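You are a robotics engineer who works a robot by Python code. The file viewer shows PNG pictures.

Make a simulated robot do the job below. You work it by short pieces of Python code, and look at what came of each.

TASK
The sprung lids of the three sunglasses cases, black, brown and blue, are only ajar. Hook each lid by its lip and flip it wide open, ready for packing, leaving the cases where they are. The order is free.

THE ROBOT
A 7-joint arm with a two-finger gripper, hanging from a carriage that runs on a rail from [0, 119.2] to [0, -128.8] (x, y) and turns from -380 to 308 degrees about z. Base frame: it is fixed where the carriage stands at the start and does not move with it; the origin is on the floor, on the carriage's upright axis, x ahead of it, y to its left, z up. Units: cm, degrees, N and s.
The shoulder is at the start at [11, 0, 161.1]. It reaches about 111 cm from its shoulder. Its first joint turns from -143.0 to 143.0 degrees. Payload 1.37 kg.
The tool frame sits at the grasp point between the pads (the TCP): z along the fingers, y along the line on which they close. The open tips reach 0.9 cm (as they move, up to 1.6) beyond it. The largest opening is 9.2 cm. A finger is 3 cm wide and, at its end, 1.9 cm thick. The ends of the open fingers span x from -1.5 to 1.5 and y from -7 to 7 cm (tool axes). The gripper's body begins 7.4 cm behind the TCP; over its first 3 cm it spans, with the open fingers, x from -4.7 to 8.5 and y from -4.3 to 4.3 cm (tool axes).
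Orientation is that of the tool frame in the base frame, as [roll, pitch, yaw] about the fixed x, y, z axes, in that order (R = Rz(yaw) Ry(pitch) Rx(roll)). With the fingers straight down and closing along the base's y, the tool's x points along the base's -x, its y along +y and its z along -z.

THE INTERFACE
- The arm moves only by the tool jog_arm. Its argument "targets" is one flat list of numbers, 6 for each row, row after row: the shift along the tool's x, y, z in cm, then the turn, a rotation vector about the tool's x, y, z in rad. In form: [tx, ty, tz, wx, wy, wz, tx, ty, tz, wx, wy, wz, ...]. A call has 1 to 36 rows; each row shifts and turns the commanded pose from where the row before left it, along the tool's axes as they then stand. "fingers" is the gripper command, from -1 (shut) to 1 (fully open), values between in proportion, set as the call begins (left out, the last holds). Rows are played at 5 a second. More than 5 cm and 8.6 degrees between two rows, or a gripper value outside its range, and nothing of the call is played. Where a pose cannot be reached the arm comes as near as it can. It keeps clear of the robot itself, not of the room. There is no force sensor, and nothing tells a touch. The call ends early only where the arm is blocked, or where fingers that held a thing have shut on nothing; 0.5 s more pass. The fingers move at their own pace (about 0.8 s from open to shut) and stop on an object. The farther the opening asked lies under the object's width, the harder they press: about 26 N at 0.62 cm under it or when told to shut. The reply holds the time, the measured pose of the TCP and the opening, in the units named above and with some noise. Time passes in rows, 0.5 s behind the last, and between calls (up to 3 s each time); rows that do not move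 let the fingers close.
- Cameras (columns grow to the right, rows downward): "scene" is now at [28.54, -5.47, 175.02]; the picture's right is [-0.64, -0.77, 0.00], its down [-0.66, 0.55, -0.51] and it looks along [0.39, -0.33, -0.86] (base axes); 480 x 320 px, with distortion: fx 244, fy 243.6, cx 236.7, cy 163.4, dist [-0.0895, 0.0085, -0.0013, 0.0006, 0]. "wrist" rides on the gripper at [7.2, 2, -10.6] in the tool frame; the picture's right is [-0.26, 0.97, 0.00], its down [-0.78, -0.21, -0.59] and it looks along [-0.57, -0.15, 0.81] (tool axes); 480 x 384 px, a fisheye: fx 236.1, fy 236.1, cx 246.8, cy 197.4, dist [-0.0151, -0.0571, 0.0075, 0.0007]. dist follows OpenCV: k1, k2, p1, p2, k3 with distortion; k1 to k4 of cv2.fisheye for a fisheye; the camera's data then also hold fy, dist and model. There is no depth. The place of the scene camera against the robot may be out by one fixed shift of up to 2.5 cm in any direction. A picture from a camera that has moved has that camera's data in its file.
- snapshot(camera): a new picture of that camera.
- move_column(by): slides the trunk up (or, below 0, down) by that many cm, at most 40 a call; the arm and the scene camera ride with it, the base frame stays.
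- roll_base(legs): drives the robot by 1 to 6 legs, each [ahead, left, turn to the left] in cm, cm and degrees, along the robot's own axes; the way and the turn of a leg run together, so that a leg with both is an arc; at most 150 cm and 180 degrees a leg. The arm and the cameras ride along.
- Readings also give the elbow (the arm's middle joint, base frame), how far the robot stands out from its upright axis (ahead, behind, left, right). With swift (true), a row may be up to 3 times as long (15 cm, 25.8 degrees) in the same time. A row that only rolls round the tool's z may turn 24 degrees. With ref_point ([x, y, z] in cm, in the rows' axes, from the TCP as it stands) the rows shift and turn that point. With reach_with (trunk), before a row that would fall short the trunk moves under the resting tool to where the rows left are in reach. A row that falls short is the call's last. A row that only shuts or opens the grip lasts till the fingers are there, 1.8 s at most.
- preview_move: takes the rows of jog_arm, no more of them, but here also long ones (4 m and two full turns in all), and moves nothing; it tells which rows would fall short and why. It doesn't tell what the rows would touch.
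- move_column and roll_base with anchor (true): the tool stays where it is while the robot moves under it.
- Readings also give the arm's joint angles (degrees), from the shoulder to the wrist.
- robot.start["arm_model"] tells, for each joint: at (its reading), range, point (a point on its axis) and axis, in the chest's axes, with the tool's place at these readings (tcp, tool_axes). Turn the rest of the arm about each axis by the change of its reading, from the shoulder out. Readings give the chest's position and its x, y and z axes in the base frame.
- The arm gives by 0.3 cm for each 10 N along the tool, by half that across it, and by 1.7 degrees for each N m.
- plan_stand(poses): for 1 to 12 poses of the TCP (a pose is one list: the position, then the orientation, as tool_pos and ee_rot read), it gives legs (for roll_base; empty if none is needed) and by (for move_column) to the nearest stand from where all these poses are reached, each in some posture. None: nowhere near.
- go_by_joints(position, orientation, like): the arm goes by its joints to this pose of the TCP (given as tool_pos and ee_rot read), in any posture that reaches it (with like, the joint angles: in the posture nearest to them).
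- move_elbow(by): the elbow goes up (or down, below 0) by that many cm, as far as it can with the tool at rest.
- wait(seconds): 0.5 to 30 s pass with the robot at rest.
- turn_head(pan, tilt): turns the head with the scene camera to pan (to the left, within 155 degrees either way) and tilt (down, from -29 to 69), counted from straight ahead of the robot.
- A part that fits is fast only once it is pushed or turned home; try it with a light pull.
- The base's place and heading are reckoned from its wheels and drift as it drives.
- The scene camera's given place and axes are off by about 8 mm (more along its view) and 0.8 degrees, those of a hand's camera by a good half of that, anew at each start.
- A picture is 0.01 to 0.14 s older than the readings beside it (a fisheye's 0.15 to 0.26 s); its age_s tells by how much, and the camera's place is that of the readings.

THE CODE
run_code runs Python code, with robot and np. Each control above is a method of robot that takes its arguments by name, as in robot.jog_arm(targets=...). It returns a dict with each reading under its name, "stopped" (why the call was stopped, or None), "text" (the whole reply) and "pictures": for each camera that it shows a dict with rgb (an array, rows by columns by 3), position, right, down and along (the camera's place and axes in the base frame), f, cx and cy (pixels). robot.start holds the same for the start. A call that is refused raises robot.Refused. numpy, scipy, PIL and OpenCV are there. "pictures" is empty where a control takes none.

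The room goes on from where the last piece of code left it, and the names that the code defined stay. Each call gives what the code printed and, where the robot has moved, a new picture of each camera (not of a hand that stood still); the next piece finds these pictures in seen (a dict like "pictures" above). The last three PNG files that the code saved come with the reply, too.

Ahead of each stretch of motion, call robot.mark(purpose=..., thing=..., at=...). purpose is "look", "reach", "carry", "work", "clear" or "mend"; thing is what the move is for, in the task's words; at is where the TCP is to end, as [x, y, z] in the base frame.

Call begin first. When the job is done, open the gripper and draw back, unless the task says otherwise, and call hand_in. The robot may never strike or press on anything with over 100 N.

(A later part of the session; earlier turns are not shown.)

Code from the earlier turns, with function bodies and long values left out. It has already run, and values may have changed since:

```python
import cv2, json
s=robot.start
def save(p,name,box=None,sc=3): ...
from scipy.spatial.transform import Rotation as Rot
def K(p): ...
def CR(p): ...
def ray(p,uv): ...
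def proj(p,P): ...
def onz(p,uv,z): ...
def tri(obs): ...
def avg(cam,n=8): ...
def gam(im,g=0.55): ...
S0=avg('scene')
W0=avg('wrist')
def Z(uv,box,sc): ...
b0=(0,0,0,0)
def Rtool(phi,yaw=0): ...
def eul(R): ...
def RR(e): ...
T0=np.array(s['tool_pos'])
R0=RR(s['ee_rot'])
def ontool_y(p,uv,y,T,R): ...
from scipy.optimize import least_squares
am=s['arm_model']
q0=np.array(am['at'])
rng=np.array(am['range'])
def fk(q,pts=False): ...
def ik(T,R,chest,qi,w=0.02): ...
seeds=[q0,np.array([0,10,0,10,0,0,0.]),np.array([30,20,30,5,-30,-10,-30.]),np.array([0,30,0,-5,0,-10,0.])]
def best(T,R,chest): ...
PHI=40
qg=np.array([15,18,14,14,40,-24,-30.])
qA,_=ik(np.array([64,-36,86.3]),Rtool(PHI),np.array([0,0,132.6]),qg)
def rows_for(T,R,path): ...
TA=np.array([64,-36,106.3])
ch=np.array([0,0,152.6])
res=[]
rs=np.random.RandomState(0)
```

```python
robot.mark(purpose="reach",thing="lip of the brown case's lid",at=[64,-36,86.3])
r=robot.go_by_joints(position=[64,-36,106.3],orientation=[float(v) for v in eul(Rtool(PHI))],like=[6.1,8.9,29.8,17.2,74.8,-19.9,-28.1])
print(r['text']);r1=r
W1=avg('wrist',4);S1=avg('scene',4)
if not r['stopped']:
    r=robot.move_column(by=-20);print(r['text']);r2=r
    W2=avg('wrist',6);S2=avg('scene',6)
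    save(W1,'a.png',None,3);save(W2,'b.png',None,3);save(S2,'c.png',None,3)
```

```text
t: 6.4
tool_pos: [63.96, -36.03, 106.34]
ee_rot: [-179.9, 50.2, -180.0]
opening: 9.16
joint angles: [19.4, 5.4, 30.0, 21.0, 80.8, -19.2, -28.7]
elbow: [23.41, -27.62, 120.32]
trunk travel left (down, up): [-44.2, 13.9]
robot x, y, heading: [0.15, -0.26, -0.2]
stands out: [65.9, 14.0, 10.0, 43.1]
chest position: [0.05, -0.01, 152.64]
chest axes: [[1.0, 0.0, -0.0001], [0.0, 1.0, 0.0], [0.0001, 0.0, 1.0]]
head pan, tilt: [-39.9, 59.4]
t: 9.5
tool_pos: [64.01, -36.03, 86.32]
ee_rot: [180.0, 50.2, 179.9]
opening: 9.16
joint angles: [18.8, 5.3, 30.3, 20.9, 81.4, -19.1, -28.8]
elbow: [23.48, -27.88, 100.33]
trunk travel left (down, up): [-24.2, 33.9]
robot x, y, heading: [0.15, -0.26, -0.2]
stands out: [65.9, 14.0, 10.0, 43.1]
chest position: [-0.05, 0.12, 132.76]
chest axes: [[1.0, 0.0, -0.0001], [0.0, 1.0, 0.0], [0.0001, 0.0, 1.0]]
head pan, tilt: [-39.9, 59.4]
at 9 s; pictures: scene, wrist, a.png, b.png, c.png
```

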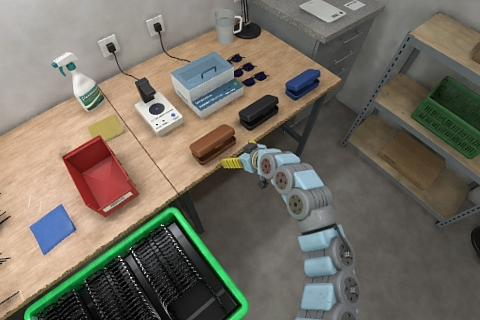

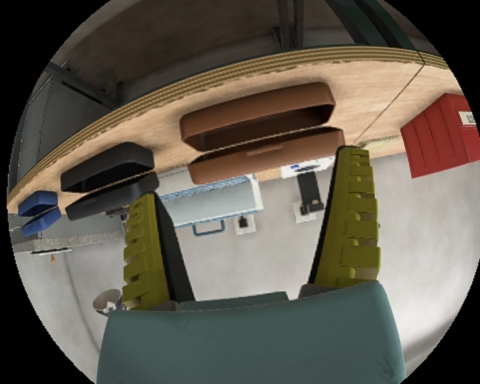

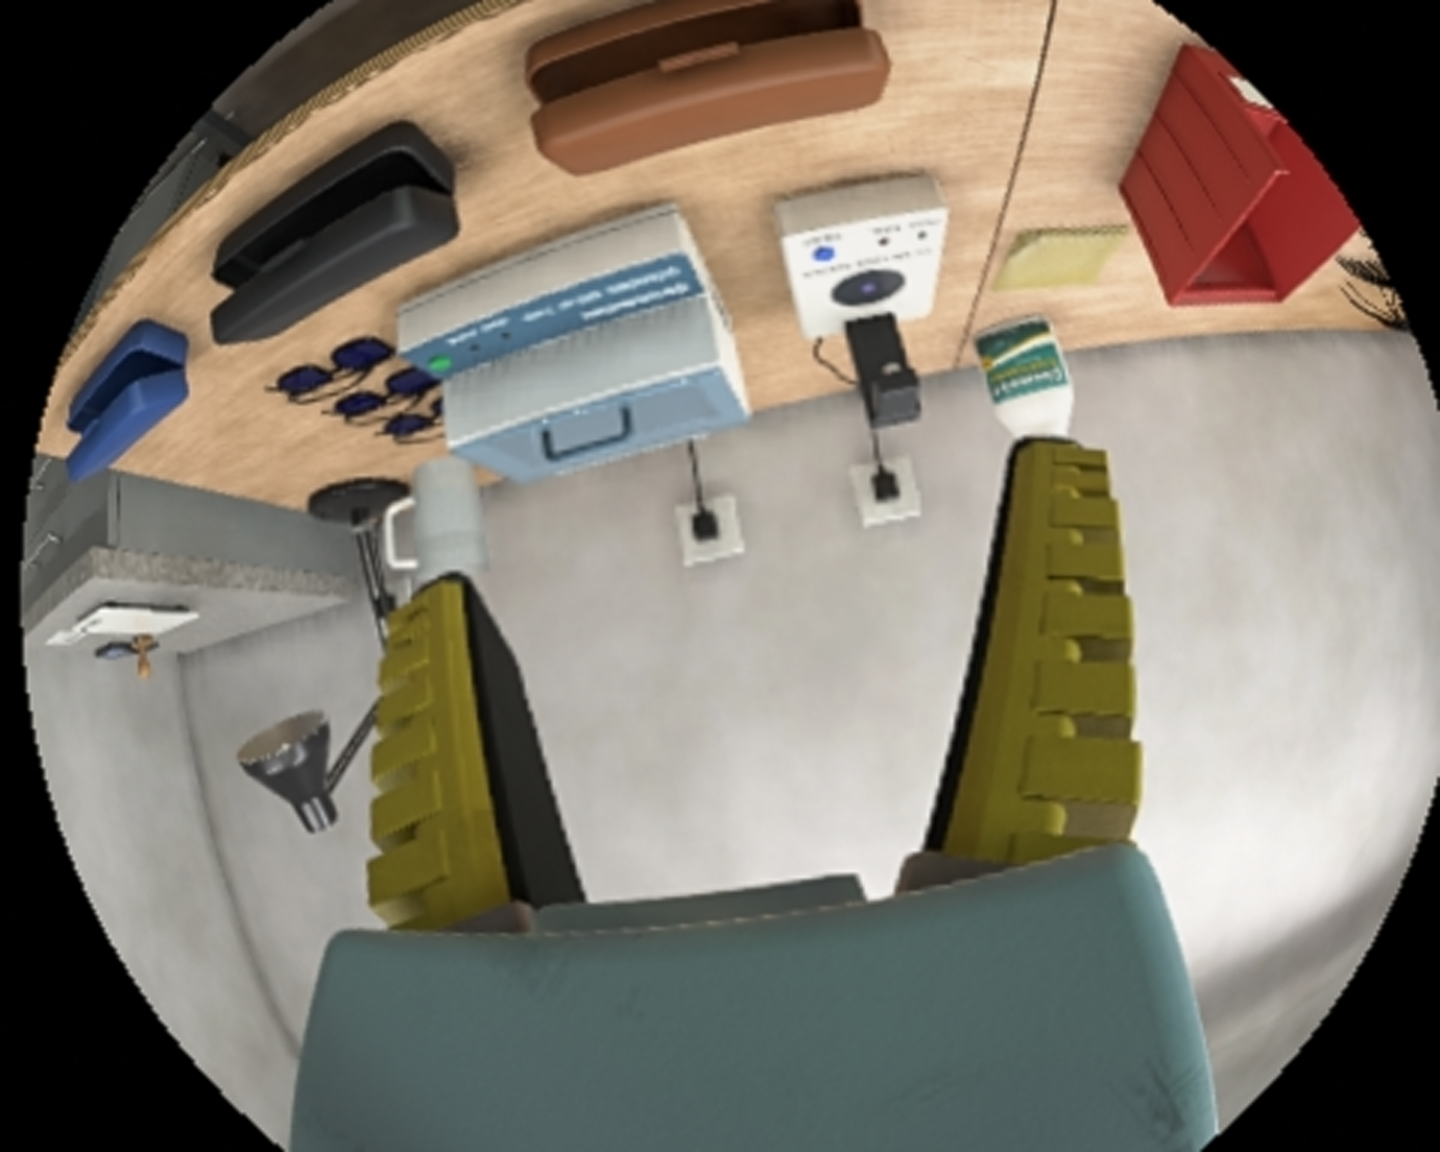

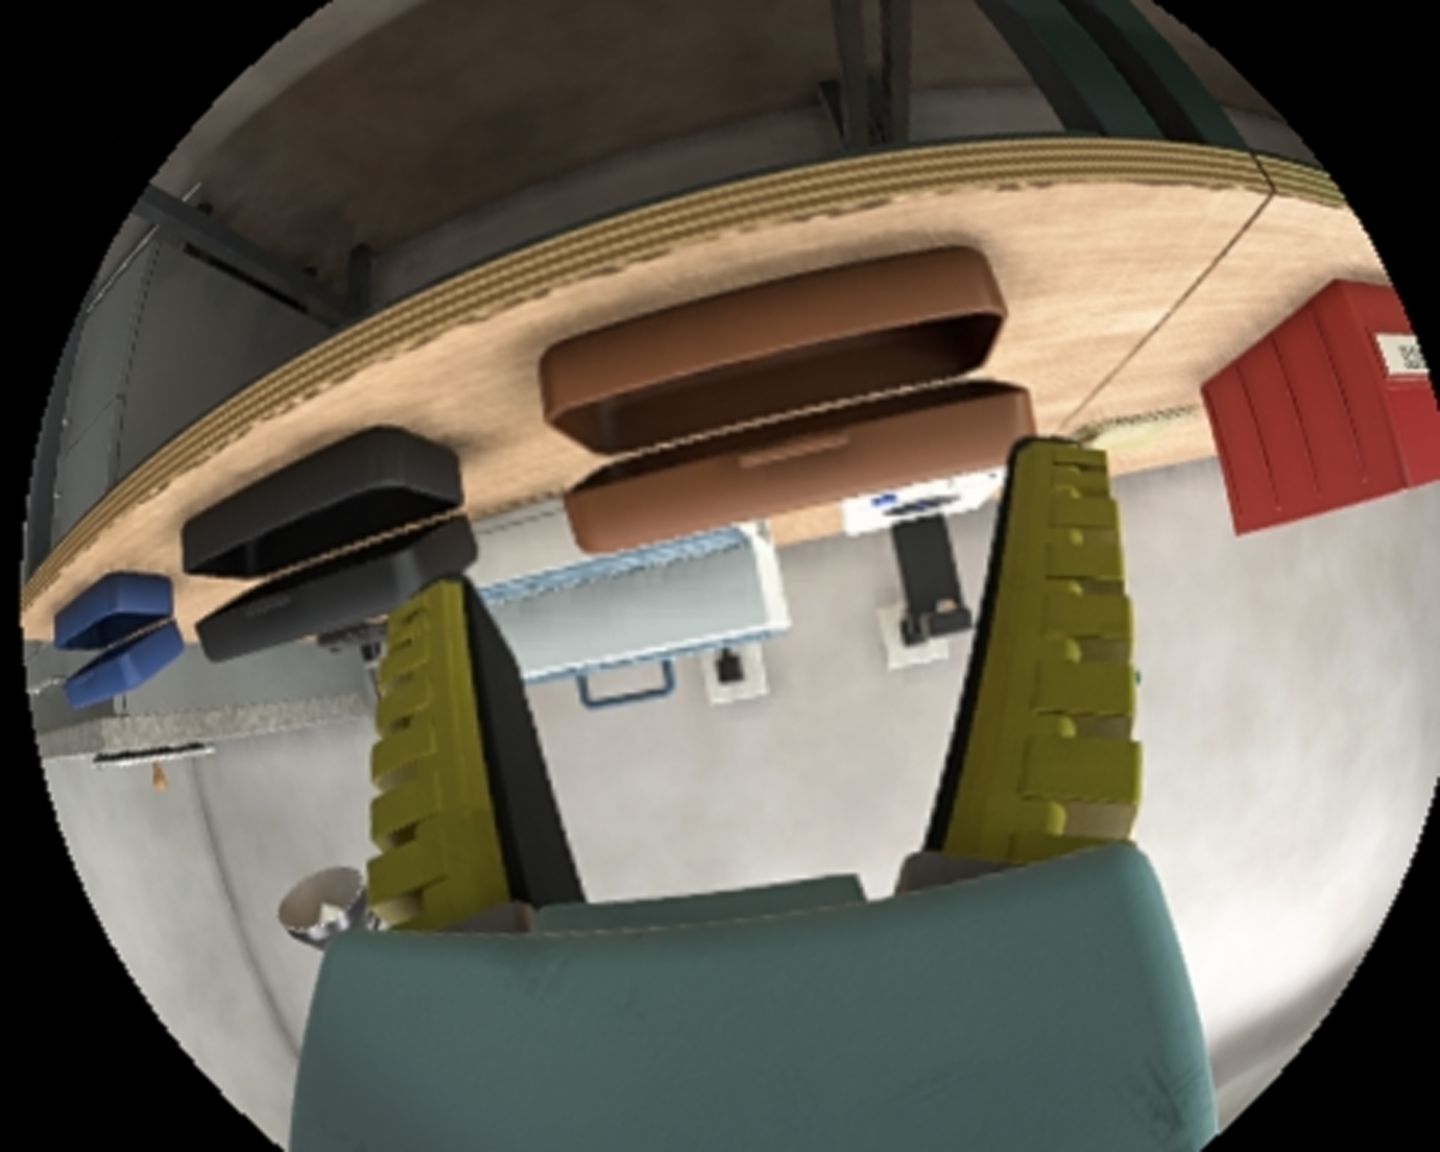

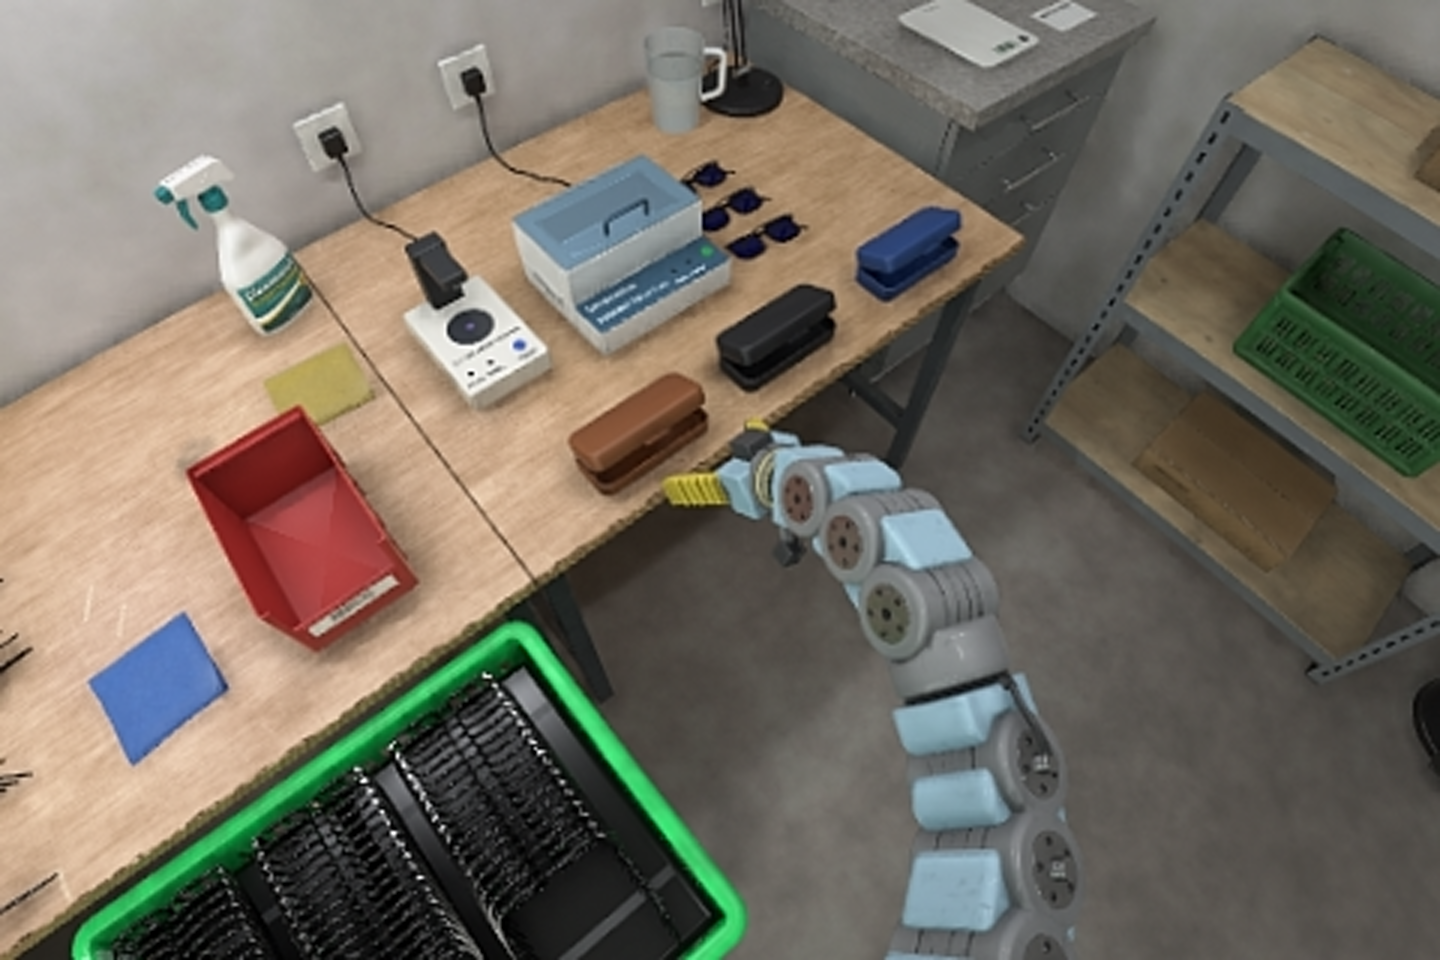

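```python
def virt(p,target,width_cm=22,W=1320,H=760,g=0.6,flat=True):
    d=np.array(target,float)-p['position'];a=d.copy()
    if flat: a[1]=0
    dist=np.linalg.norm(a);a/=dist
    rt=np.cross(a,[0,0,1.]);rt/=np.linalg.norm(rt);dn=np.cross(a,rt)
    f=W/width_cm*dist;cx=W/2-f*(d@rt)/dist;cy=H/2
    u,v=np.meshgrid(np.arange(W),np.arange(H))
    D=((u-cx)/f)[...,None]*rt+((v-cy)/f)[...,None]*dn+a
    m=proj(p,p['position']+D.reshape(-1,3)*20).reshape(H,W,2).astype(np.float32)
    im=cv2.remap(gam(p.get('flt',p['rgb']),g),m[...,0],m[...,1],cv2.INTER_CUBIC)
    return dict(rgb=im,position=p['position'],right=rt,down=dn,along=a,f=f,fy=f,cx=cx,cy=cy,dist=np.zeros(5),model='radial')
V1=virt(W1,[75,-36,79]);V2=virt(W2,[75,-36,79])
save(V1,'a.png',None,1);save(V2,'b.png',None,1)
print(W1['position'],W2['position'])
```

```text
[ 51.31 -34.08 107.62] [ 51.41 -34.05  87.52]
at 9 s; pictures: a.png, b.png
```

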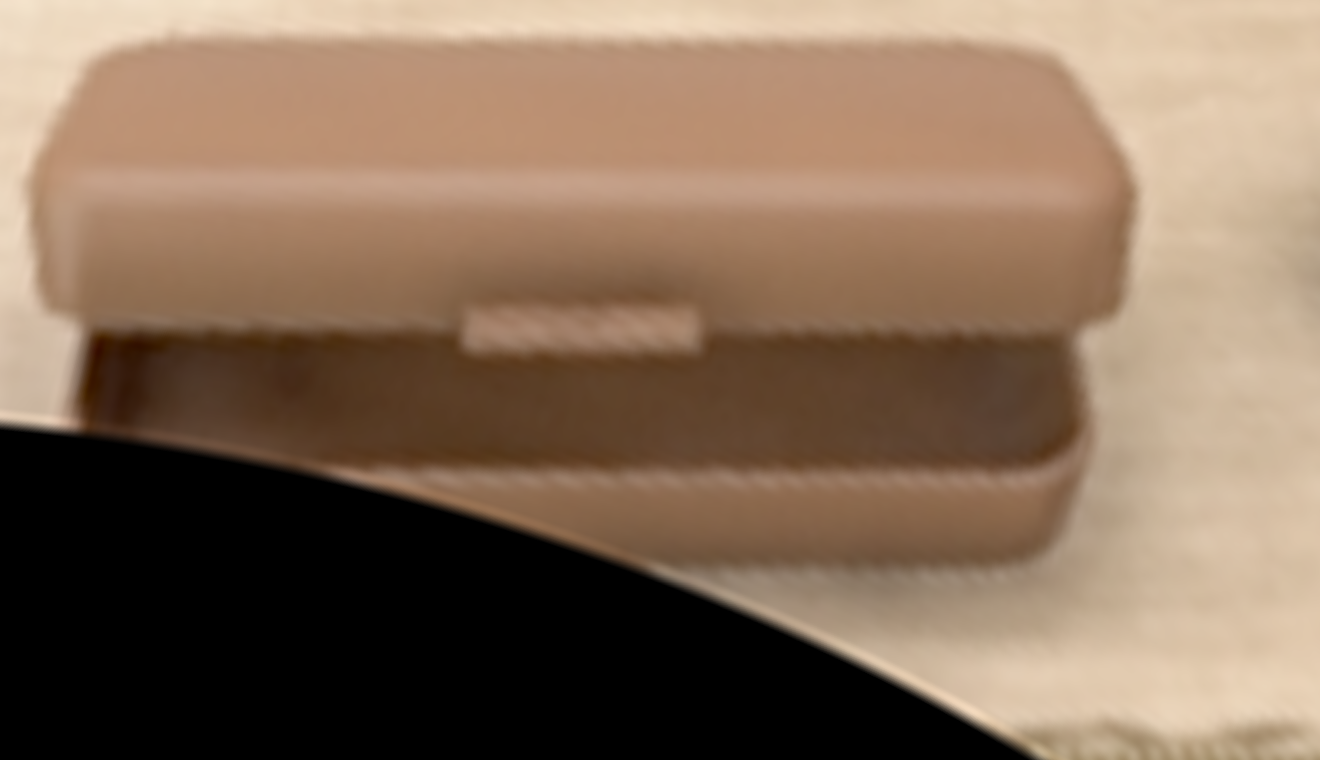

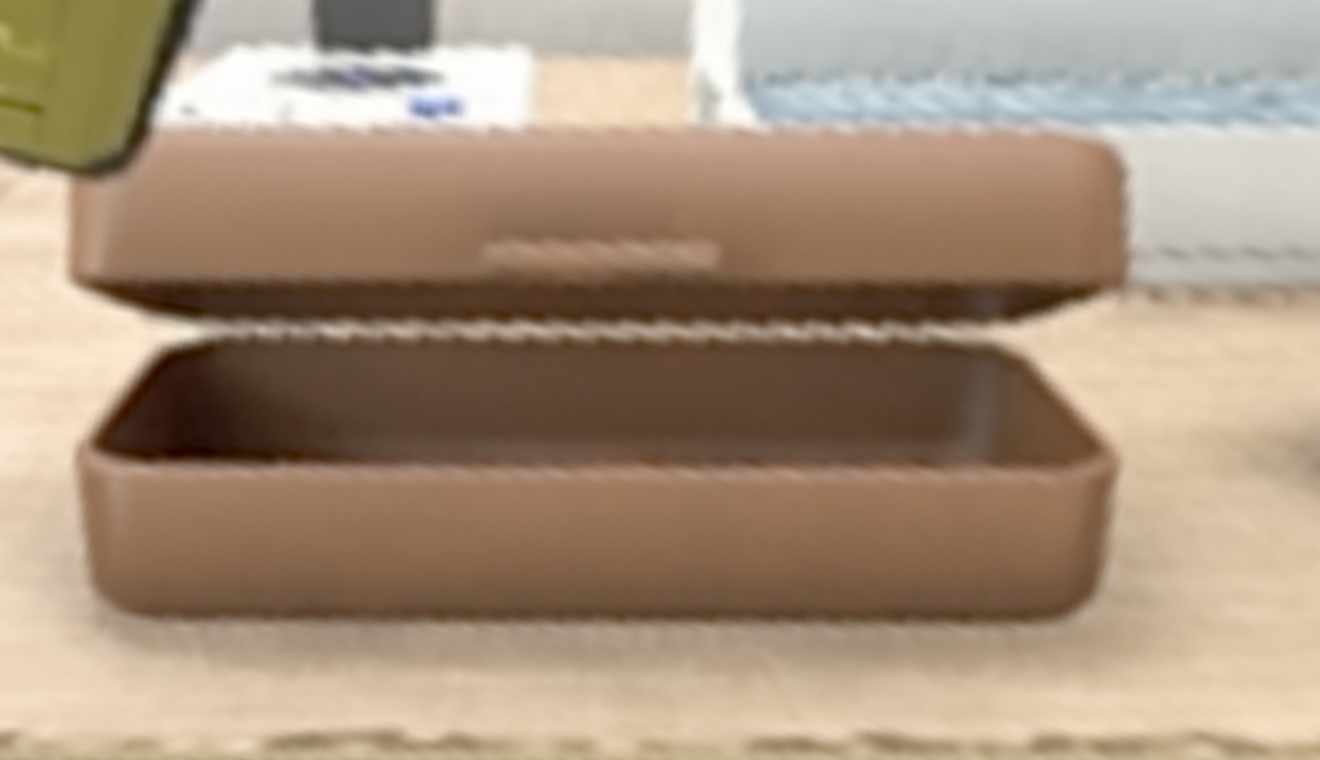

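```python
for n,a,b in [('lipL low',(464,353),(483,268)),('lipR low',(703,353),(720,268)),('lid rim',(800,335),(815,284)),('base rim',(800,484),(822,476)),('base bot',(800,568),(820,618)),('table edge',(1200,730),(1310,740)),('lid top front',(800,190),(800,140))]:
    print(n,tri([(V1,a),(V2,b)]))
for z in (76.5,77,77.5):print('hinge',onz(V2,(600,338),z).round(2),onz(V2,(600,329),z+.15).round(2))
print('rim line',onz(V2,(150,466),77).round(2),onz(V2,(1040,478),77).round(2),onz(V2,(78,455),77).round(2),onz(V2,(1118,462),77).round(2))
Vb0=virt(W0,[76,-60,79]);Vb1=virt(W1,[76,-60,79]);Vb2=virt(W2,[76,-60,79])
save(Vb0,'a.png',None,1);save(Vb1,'b.png',None,1);save(Vb2,'c.png',None,1)
```

```text
lipL low (array([ 73.63, -32.98,  81.32]), [0.15, 0.15])
lipR low (array([ 73.6 , -36.64,  81.33]), [0.11, 0.11])
lid rim (array([ 74.37, -38.24,  80.86]), [0.12, 0.12])
base rim (array([ 73.68, -38.44,  77.84]), [0.1, 0.1])
base bot (array([ 73.85, -38.65,  75.17]), [0.06, 0.06])
table edge (array([ 70.61, -45.25,  74.96]), [0.16, 0.16])
lid top front (array([ 75.56, -38.11,  82.92]), [0.08, 0.08])
hinge [ 84.81 -35.38  76.5 ] [ 85.03 -35.39  76.65]
hinge [ 83.3  -35.32  77.  ] [ 83.48 -35.33  77.15]
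hinge [ 81.78 -35.26  77.5 ] [ 81.94 -35.26  77.65]
rim line [ 76.04 -27.07  77.  ] [ 75.51 -42.72  77.  ] [ 76.54 -25.64  77.  ] [ 76.22 -44.33  77.  ]
at 9 s; pictures: a.png, b.png, c.png
```

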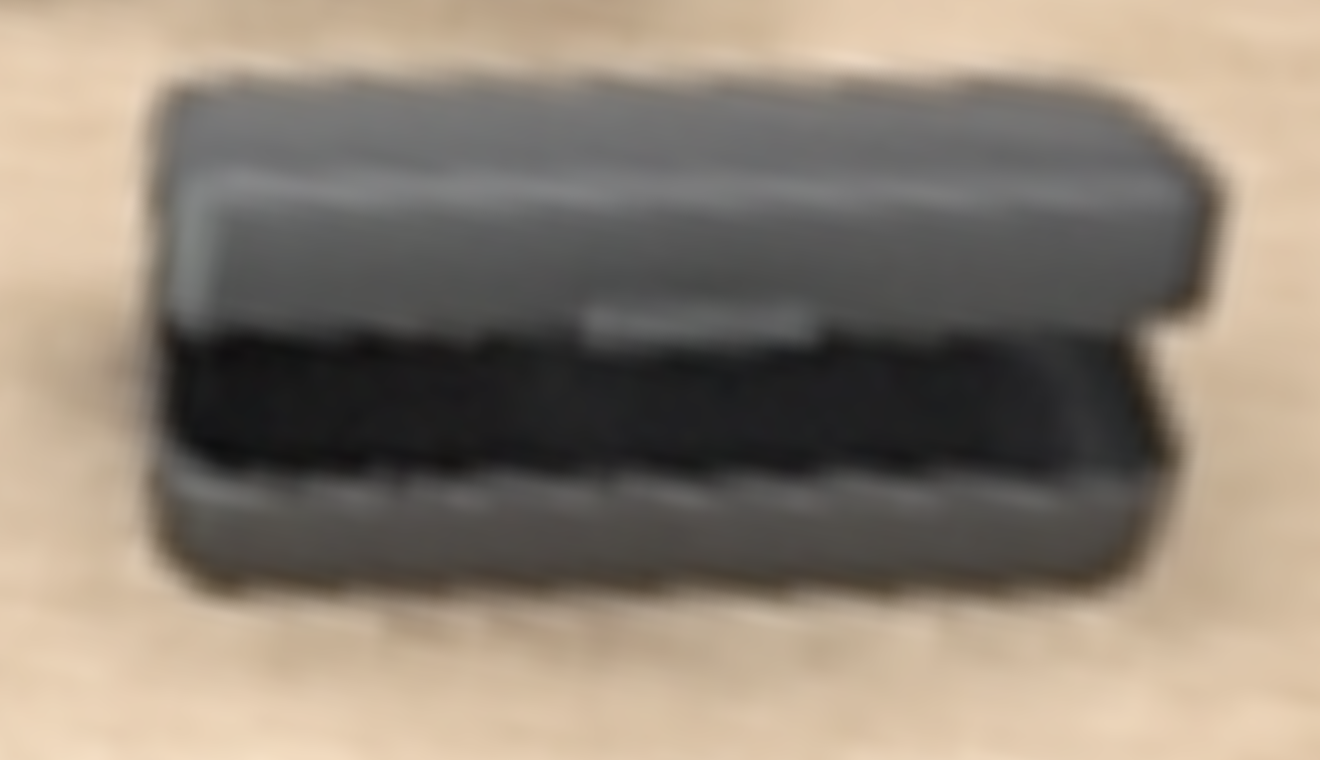

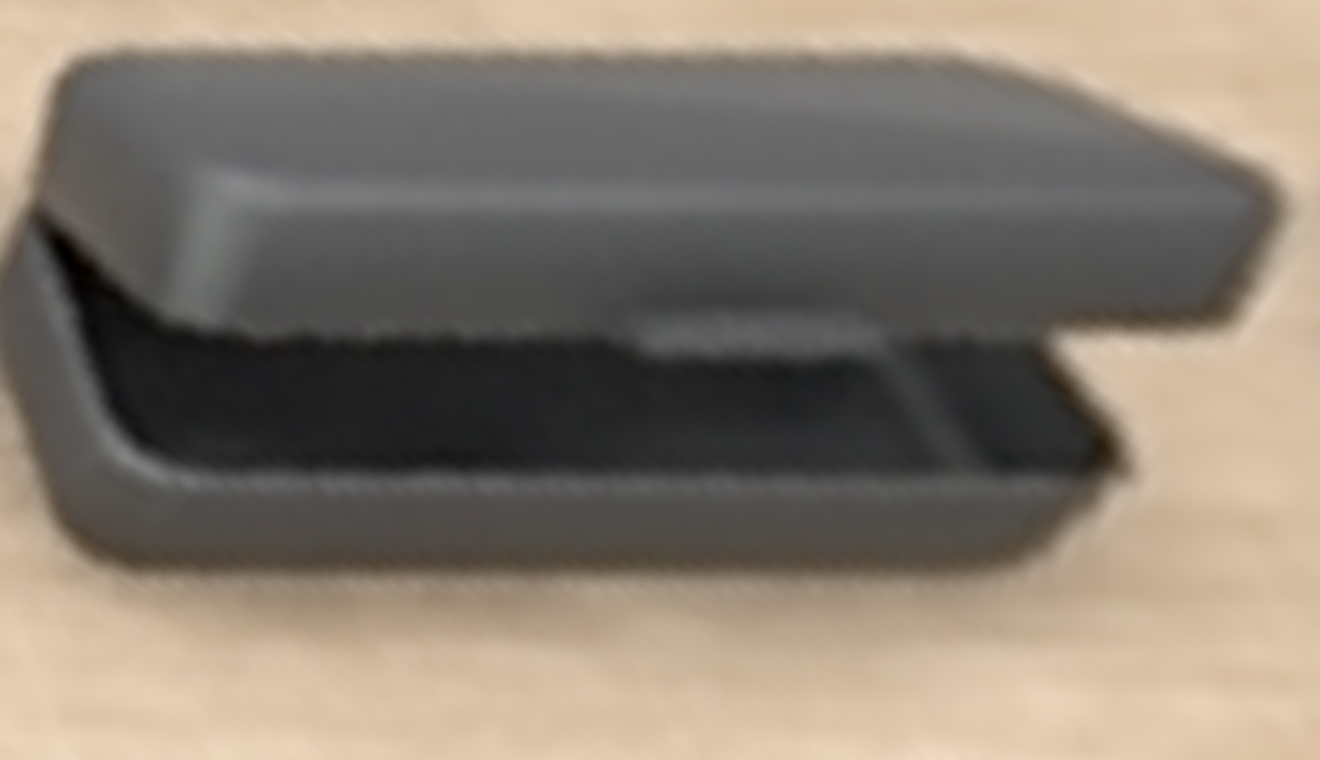

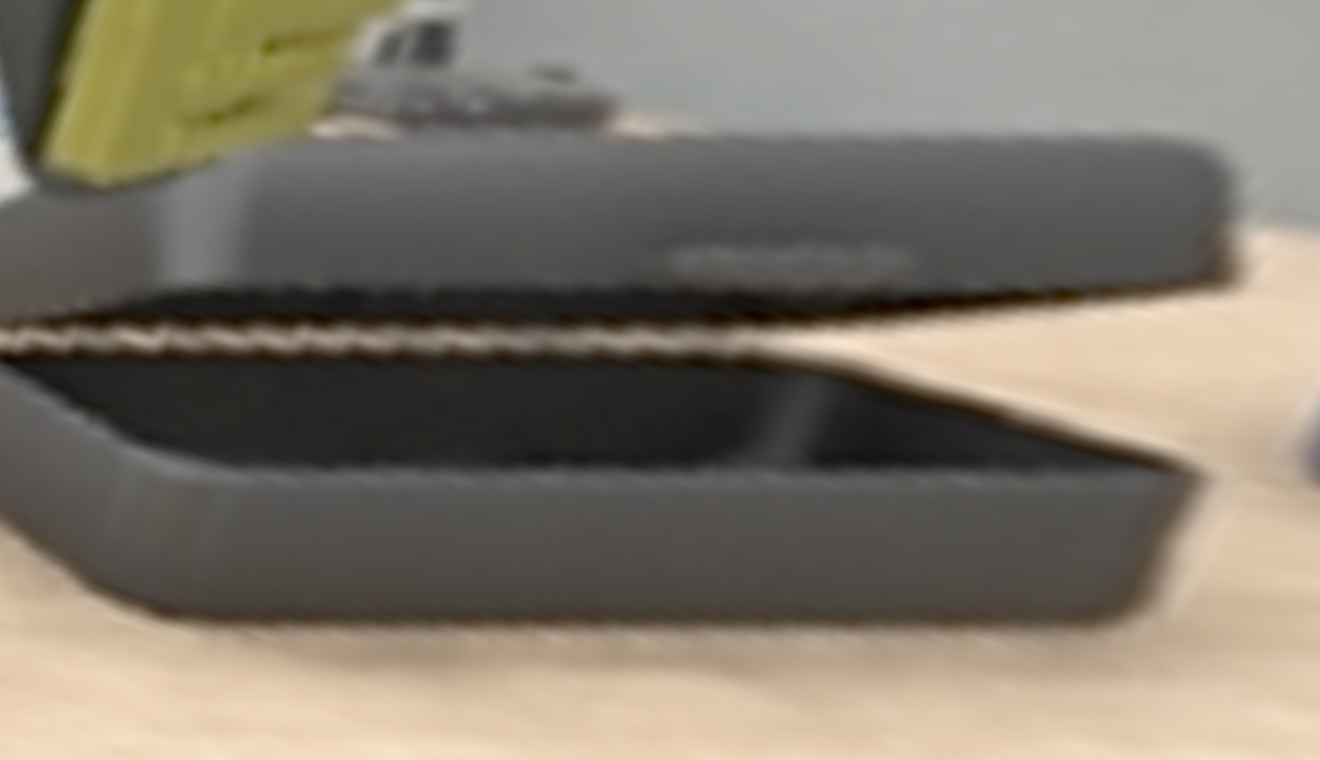

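```python
from scipy.interpolate import CubicSpline
from scipy.spatial.transform import Slerp
last=r2
def pose(): return np.array(last['tool_pos']),RR(last['ee_rot'])
def make(pts,R2,n,ease=True):
    T,R=pose();P=np.array([T]+[np.array(p,float) for p in pts])
    u=np.r_[0,np.cumsum(np.linalg.norm(np.diff(P,axis=0),axis=1))];u/=u[-1]
    cs=CubicSpline(u,P,bc_type='natural');sl=Slerp([0,1],Rot.from_matrix([R,R2]))
    t=np.linspace(0,1,n+1)[1:]
    if ease: t=0.5*t+0.5*(3*t**2-2*t**3)
    return [(cs(a),sl(min(a,1)).as_matrix()) for a in t]
def play(path,**kw):
    global last
    T,R=pose();rows=rows_for(T,R,path)
    pv=robot.preview_move(targets=rows)['text']
    if 'would fall short' in pv: print('NOT PLAYED',pv);return False
    last=robot.jog_arm(targets=rows,**kw)
    print(last['stopped'],last['tool_pos'],last['ee_rot'],last['opening'],last['joint angles'],last['chest position'])
    return not last['stopped']
print('black',tri([(Vb1,(640,358)),(Vb2,(690,272))]),tri([(Vb1,(888,358)),(Vb2,(925,272))]),tri([(Vb1,(600,490)),(Vb2,(640,482))]),tri([(Vb0,(700,350)),(Vb2,(807,272))]))
robot.mark(purpose="reach",thing="lip of the brown case's lid",at=[69.2,-34.7,80.6])
play(make([[66.5,-35.2,82.7],[69.2,-34.7,80.6]],Rtool(PHI,-1),7),fingers=-1)
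W3=avg('wrist',6);S3=avg('scene',6);r3=last
V3=virt(W3,[74,-35,79.5]);save(V3,'a.png',None,1);save(W3,'b.png',None,3);save(S3,'c.png',(170,90,290,190),9)
```

```text
black (array([ 74.3 , -57.86,  81.36]), [0.16, 0.16]) (array([ 74.41, -61.68,  81.31]), [0.07, 0.07]) (array([ 74.79, -59.08,  77.65]), [0.08, 0.08]) (array([ 74.42, -60.12,  81.21]), [0.1, 0.1])
None [68.96, -34.63, 80.38] [179.9, 49.9, 179.2] 0.03 [10.4, 6.8, 25.6, 16.8, 73.9, -17.3, -35.6] [-0.05, 0.12, 132.75]
at 11 s; pictures: scene, wrist, a.png, b.png, c.png
```

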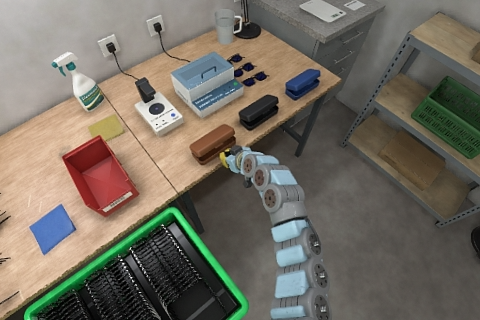

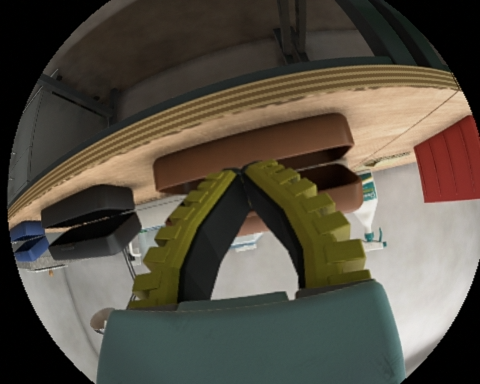

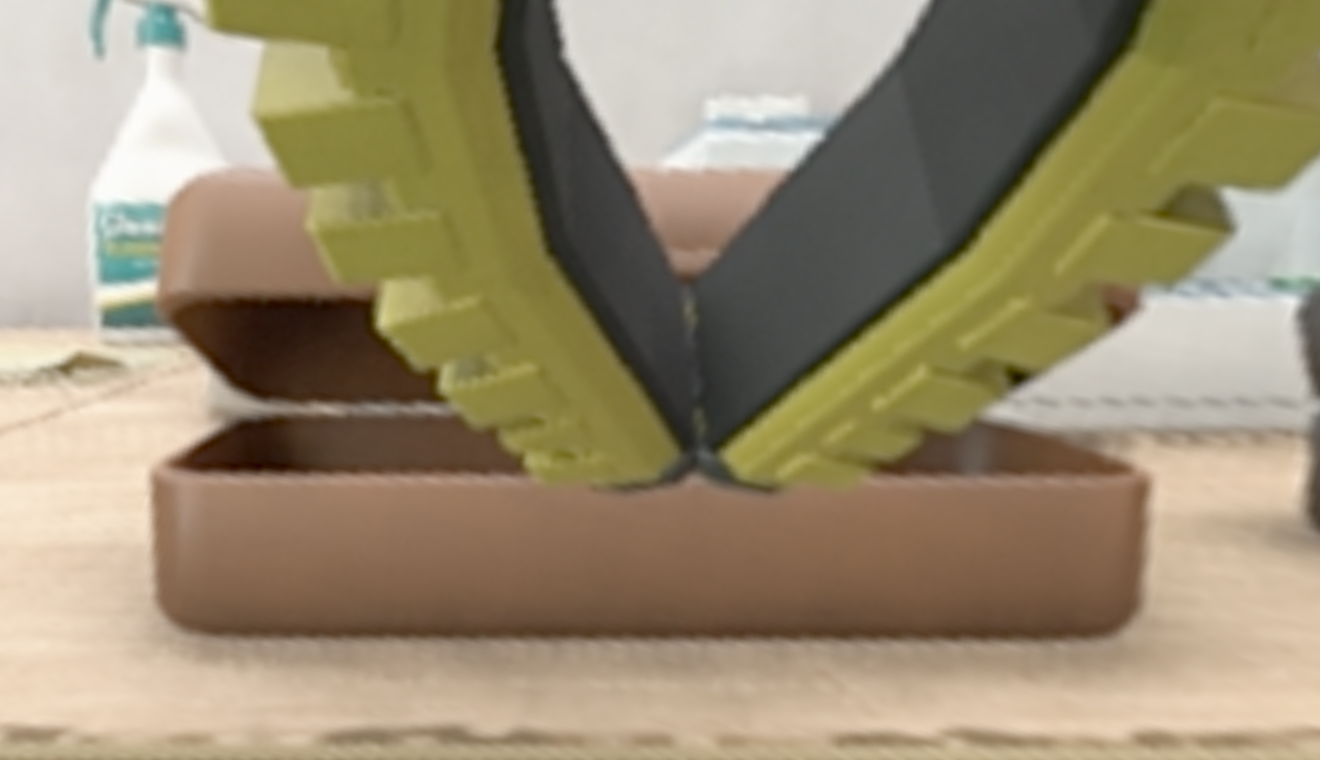

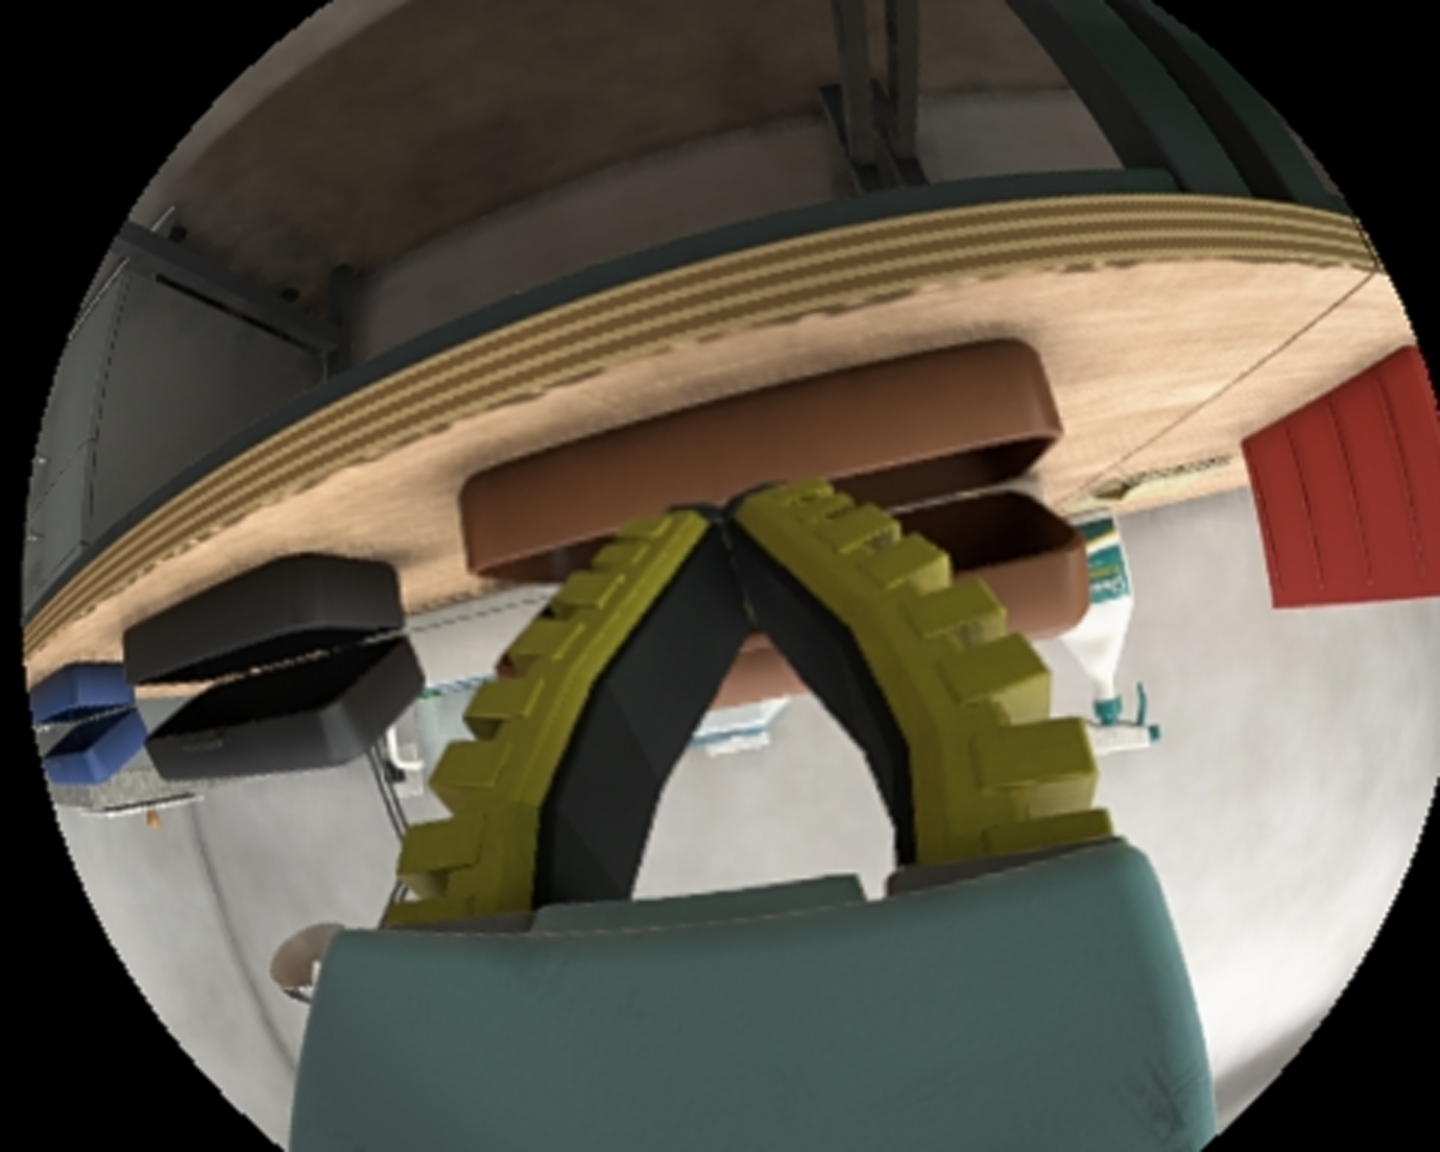

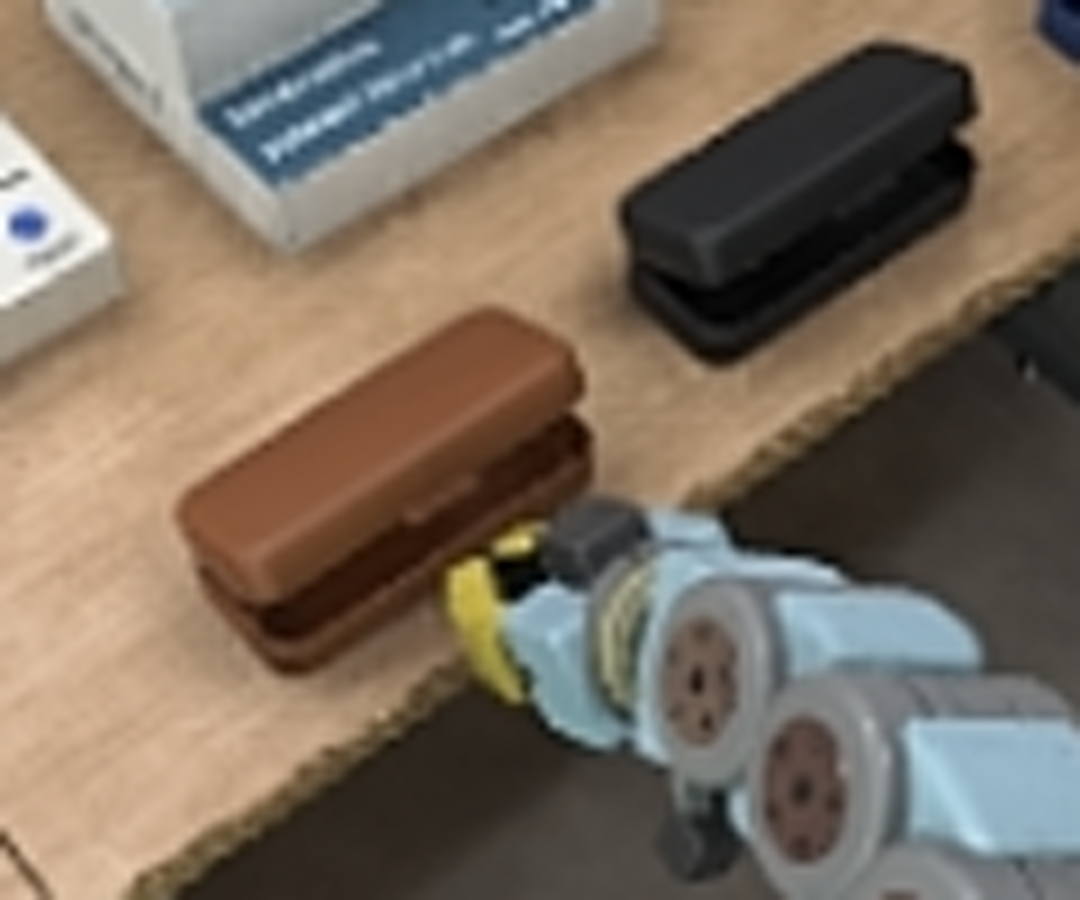

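```python
T3,R3=pose()
rr=robot.snapshot(camera='wrist');print({k:v for k,v in rr.items() if k in('tool_pos','ee_rot','text')})
print(R3.T@(W3['position']-T3))
def ontool(p,uv,ax,val,T,R):
    d=R.T@ray(p,uv);o=R.T@(p['position']-T); return (o+d*(val-o[ax])/d[ax]).round(2)
for uv,x in [((700,452),1.5),((688,285),-1.5),((620,491),1.5),((770,492),1.5),((535,478),1.5),((860,485),1.5)]:
    print(uv,ontool(V3,uv,0,x,T3,R3),ontool(V3,uv,1,0,T3,R3))
T1,R1=np.array(r1['tool_pos']),RR(r1['ee_rot'])
for uv,x in [((455,572),1.5),((470,583),1.5),((520,665),-1.5),((1030,436),1.5),((1010,450),1.5)]:
    print('open',uv,ontool(W1,Z(uv,b0,3),0,x,T1,R1))
for n,P in [('lip',[73.6,-34.8,81.32]),('lid rim',[74.45,-29,80.86]),('base rim',[73.68,-38.44,77.84]),('bot',[73.85,-38.65,75.17]),('hinge',[80.8,-29,77.9]),('edge',[70.6,-36,74.96])]:
    print(n,proj(V3,P).round(0))
print('hinge',tri([(V3,(350,409)),(V2,(310,328))]))
print('rim',tri([(V3,(950,486)),(V2,(905,477)),(V1,(880,485))]))
print('lidrim',tri([(V3,(300,298)),(V2,(230,281)),(V1,(210,330))]))
```

```text
{'text': 'taken'}
[  7.03918798   1.87304256 -10.49849723]
(700, 452) [ 1.5   0.04 -0.48] [ 1.38  0.   -0.26]
(688, 285) [-1.5  -0.19  0.47] [-0.72  0.   -0.53]
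(620, 491) [1.5  0.83 0.45] [-2.89  0.    9.13]
(770, 492) [ 1.5  -0.89  0.46] [ 3.28  0.   -3.06]
(535, 478) [1.5  1.8  0.14] [-144.49    0.    280.45]
(860, 485) [ 1.5  -1.87  0.28] [ 4.26  0.   -5.1 ]
open (455, 572) [ 1.5  -5.39  0.23]
open (470, 583) [ 1.5  -4.81 -0.36]
open (520, 665) [-1.5  -5.53  0.83]
open (1030, 436) [1.5  5.6  0.22]
open (1010, 450) [ 1.5   5.09 -0.14]
lip [[653. 271.]]
lid rim [[303. 297.]]
base rim [[869. 482.]]
bot [[871. 633.]]
hinge [[361. 411.]]
edge [[758. 732.]]
hinge (array([ 81.32, -28.93,  77.86]), [0.26, 0.26])
rim (array([ 73.7 , -39.79,  77.79]), [0.03, 0.1, 0.11])
lidrim (array([ 74.54, -28.91,  80.84]), [0.01, 0.14, 0.15])
at 11 s; pictures: none, as the robot has not moved
```

```python
E=np.array([-1.2,0,1.1])
def arcpt(H,yaw,th,rad=6.85,phi=PHI):
    a=np.radians(th);R=Rtool(phi,yaw)
    P=np.array(H)+Rot.from_euler('z',yaw,degrees=True).apply([-rad*np.cos(a),0,rad*np.sin(a)])
    return (P-R@E,R)
Hbr=[80.8,-34.9,77.9]
path=make([arcpt(Hbr,-1,18)[0]],Rtool(PHI,-1),5)+[arcpt(Hbr,-1,t) for t in (22,26,30,35,40,45,50)]
robot.mark(purpose="work",thing="lid of the brown case",at=[float(v) for v in path[-1][0]])
print(path[-1][0])
play(path)
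W4=avg('wrist',3);S4=avg('scene',4)
V4=virt(W4,[76,-35,79.5],H=900);save(V4,'a.png',None,1);save(S4,'c.png',(170,90,290,190),9)
for n,P in [('base rim',[73.68,-38.44,77.84]),('bot',[73.85,-38.65,75.17]),('hinge',[80.8,-29,77.9])]:print(n,proj(V4,P).round(0))
```

```text
[ 74.78382729 -34.79498731  82.93521747]
None [74.98, -34.86, 83.11] [179.7, 50.0, 178.8] 0.03 [6.0, 10.5, 24.3, 13.9, 68.4, -18.1, -37.9] [-0.06, 0.12, 132.75]
base rim [[909. 609.]]
bot [[893. 749.]]
hinge [[358. 444.]]
at 14 s; pictures: scene, wrist, a.png, c.png
```

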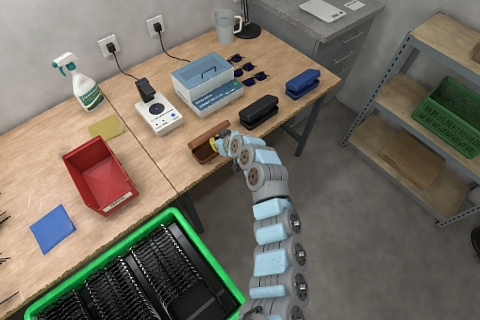

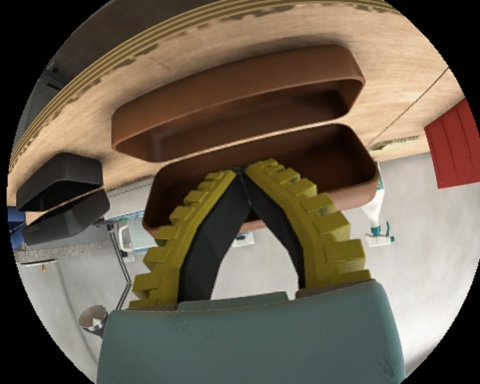

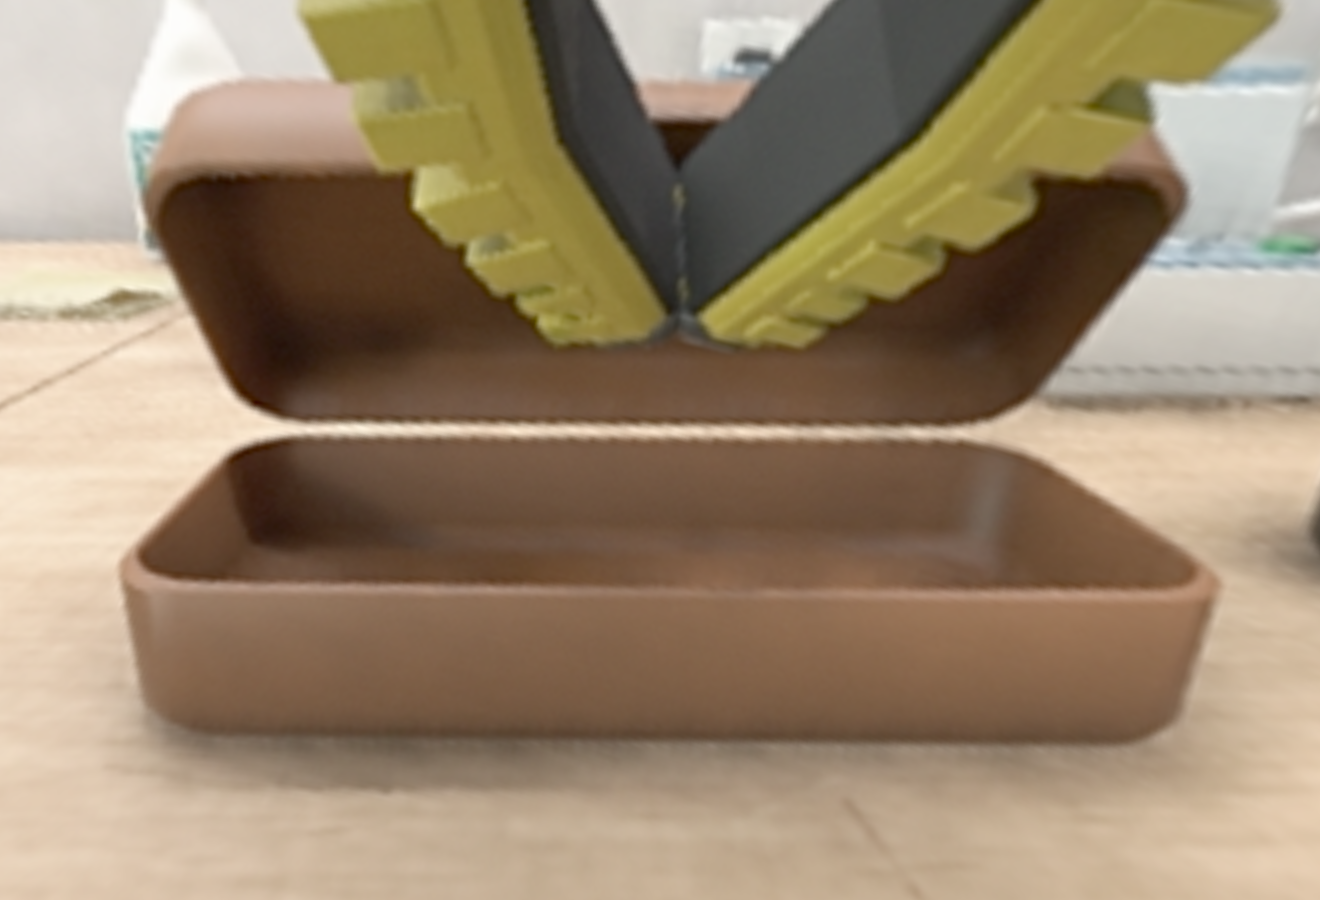

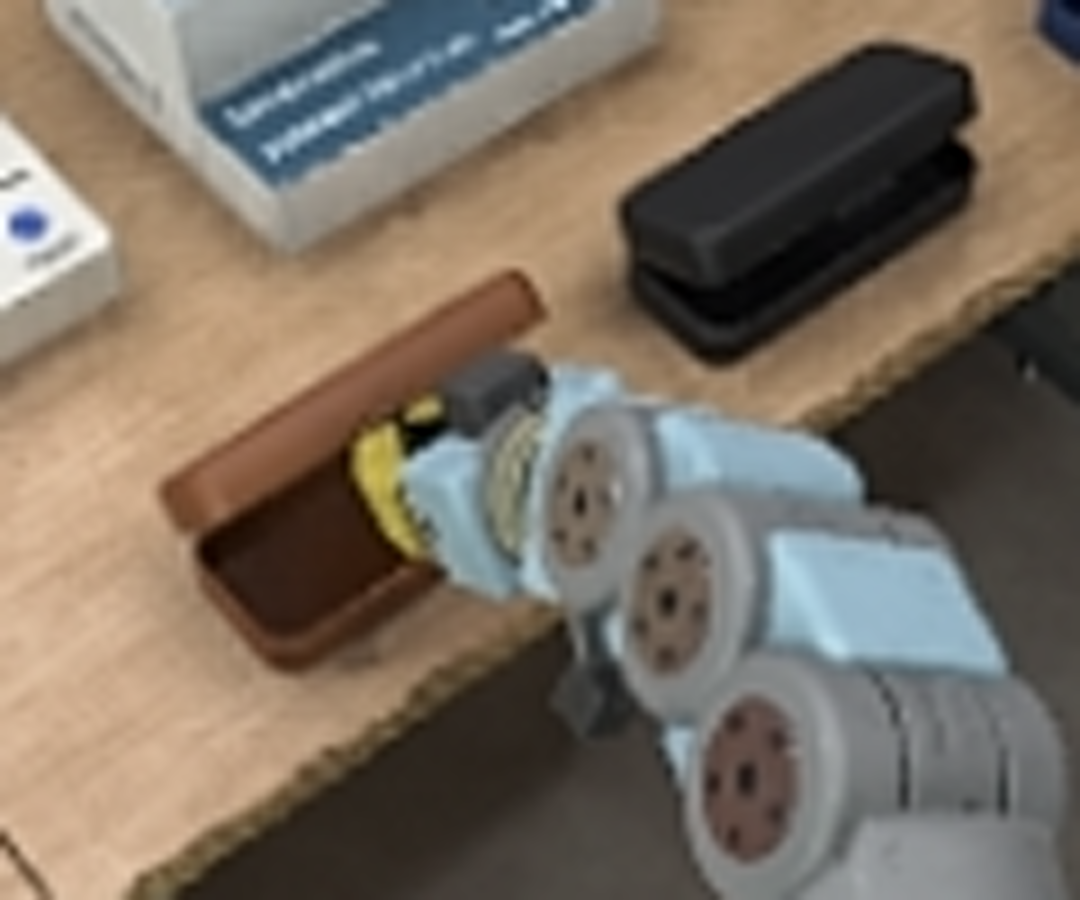

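```python
Hbr=[80.9,-34.9,77.95]
path=[arcpt(Hbr,-1,t,rad=6.95) for t in (55,60,65,70,75,80)]
robot.mark(purpose="work",thing="lid of the brown case",at=[float(v) for v in path[-1][0]])
print(path[-1][0])
play(path)
W5=avg('wrist',3);S5=avg('scene',4)
V5=virt(W5,[78,-35,80],H=1000,width_cm=26);save(V5,'a.png',None,1);save(S5,'c.png',(170,90,290,190),9)
for n,P in [('base rim',[73.68,-38.44,77.84]),('bot',[73.85,-38.65,75.17]),('hinge',[80.8,-29,77.9])]:print(n,proj(V5,P).round(0))
for t in (80,90,100,110,120):print(t,proj(V5,[80.9-7*np.cos(np.radians(t)),-28.5,77.95+7*np.sin(np.radians(t))]).round(0))
```

```text
[ 78.07958078 -34.8507694   84.58222692]
None [78.14, -34.77, 84.61] [-179.1, 49.9, 179.6] 0.03 [4.2, 12.6, 23.4, 12.2, 64.9, -18.2, -40.4] [-0.05, 0.12, 132.75]
base rim [[916. 746.]]
bot [[888. 855.]]
hinge [[392. 528.]]
80 [[321. 230.]]
90 [[337. 220.]]
100 [[352. 221.]]
110 [[365. 232.]]
120 [[377. 250.]]
at 16 s; pictures: scene, wrist, a.png, c.png
```

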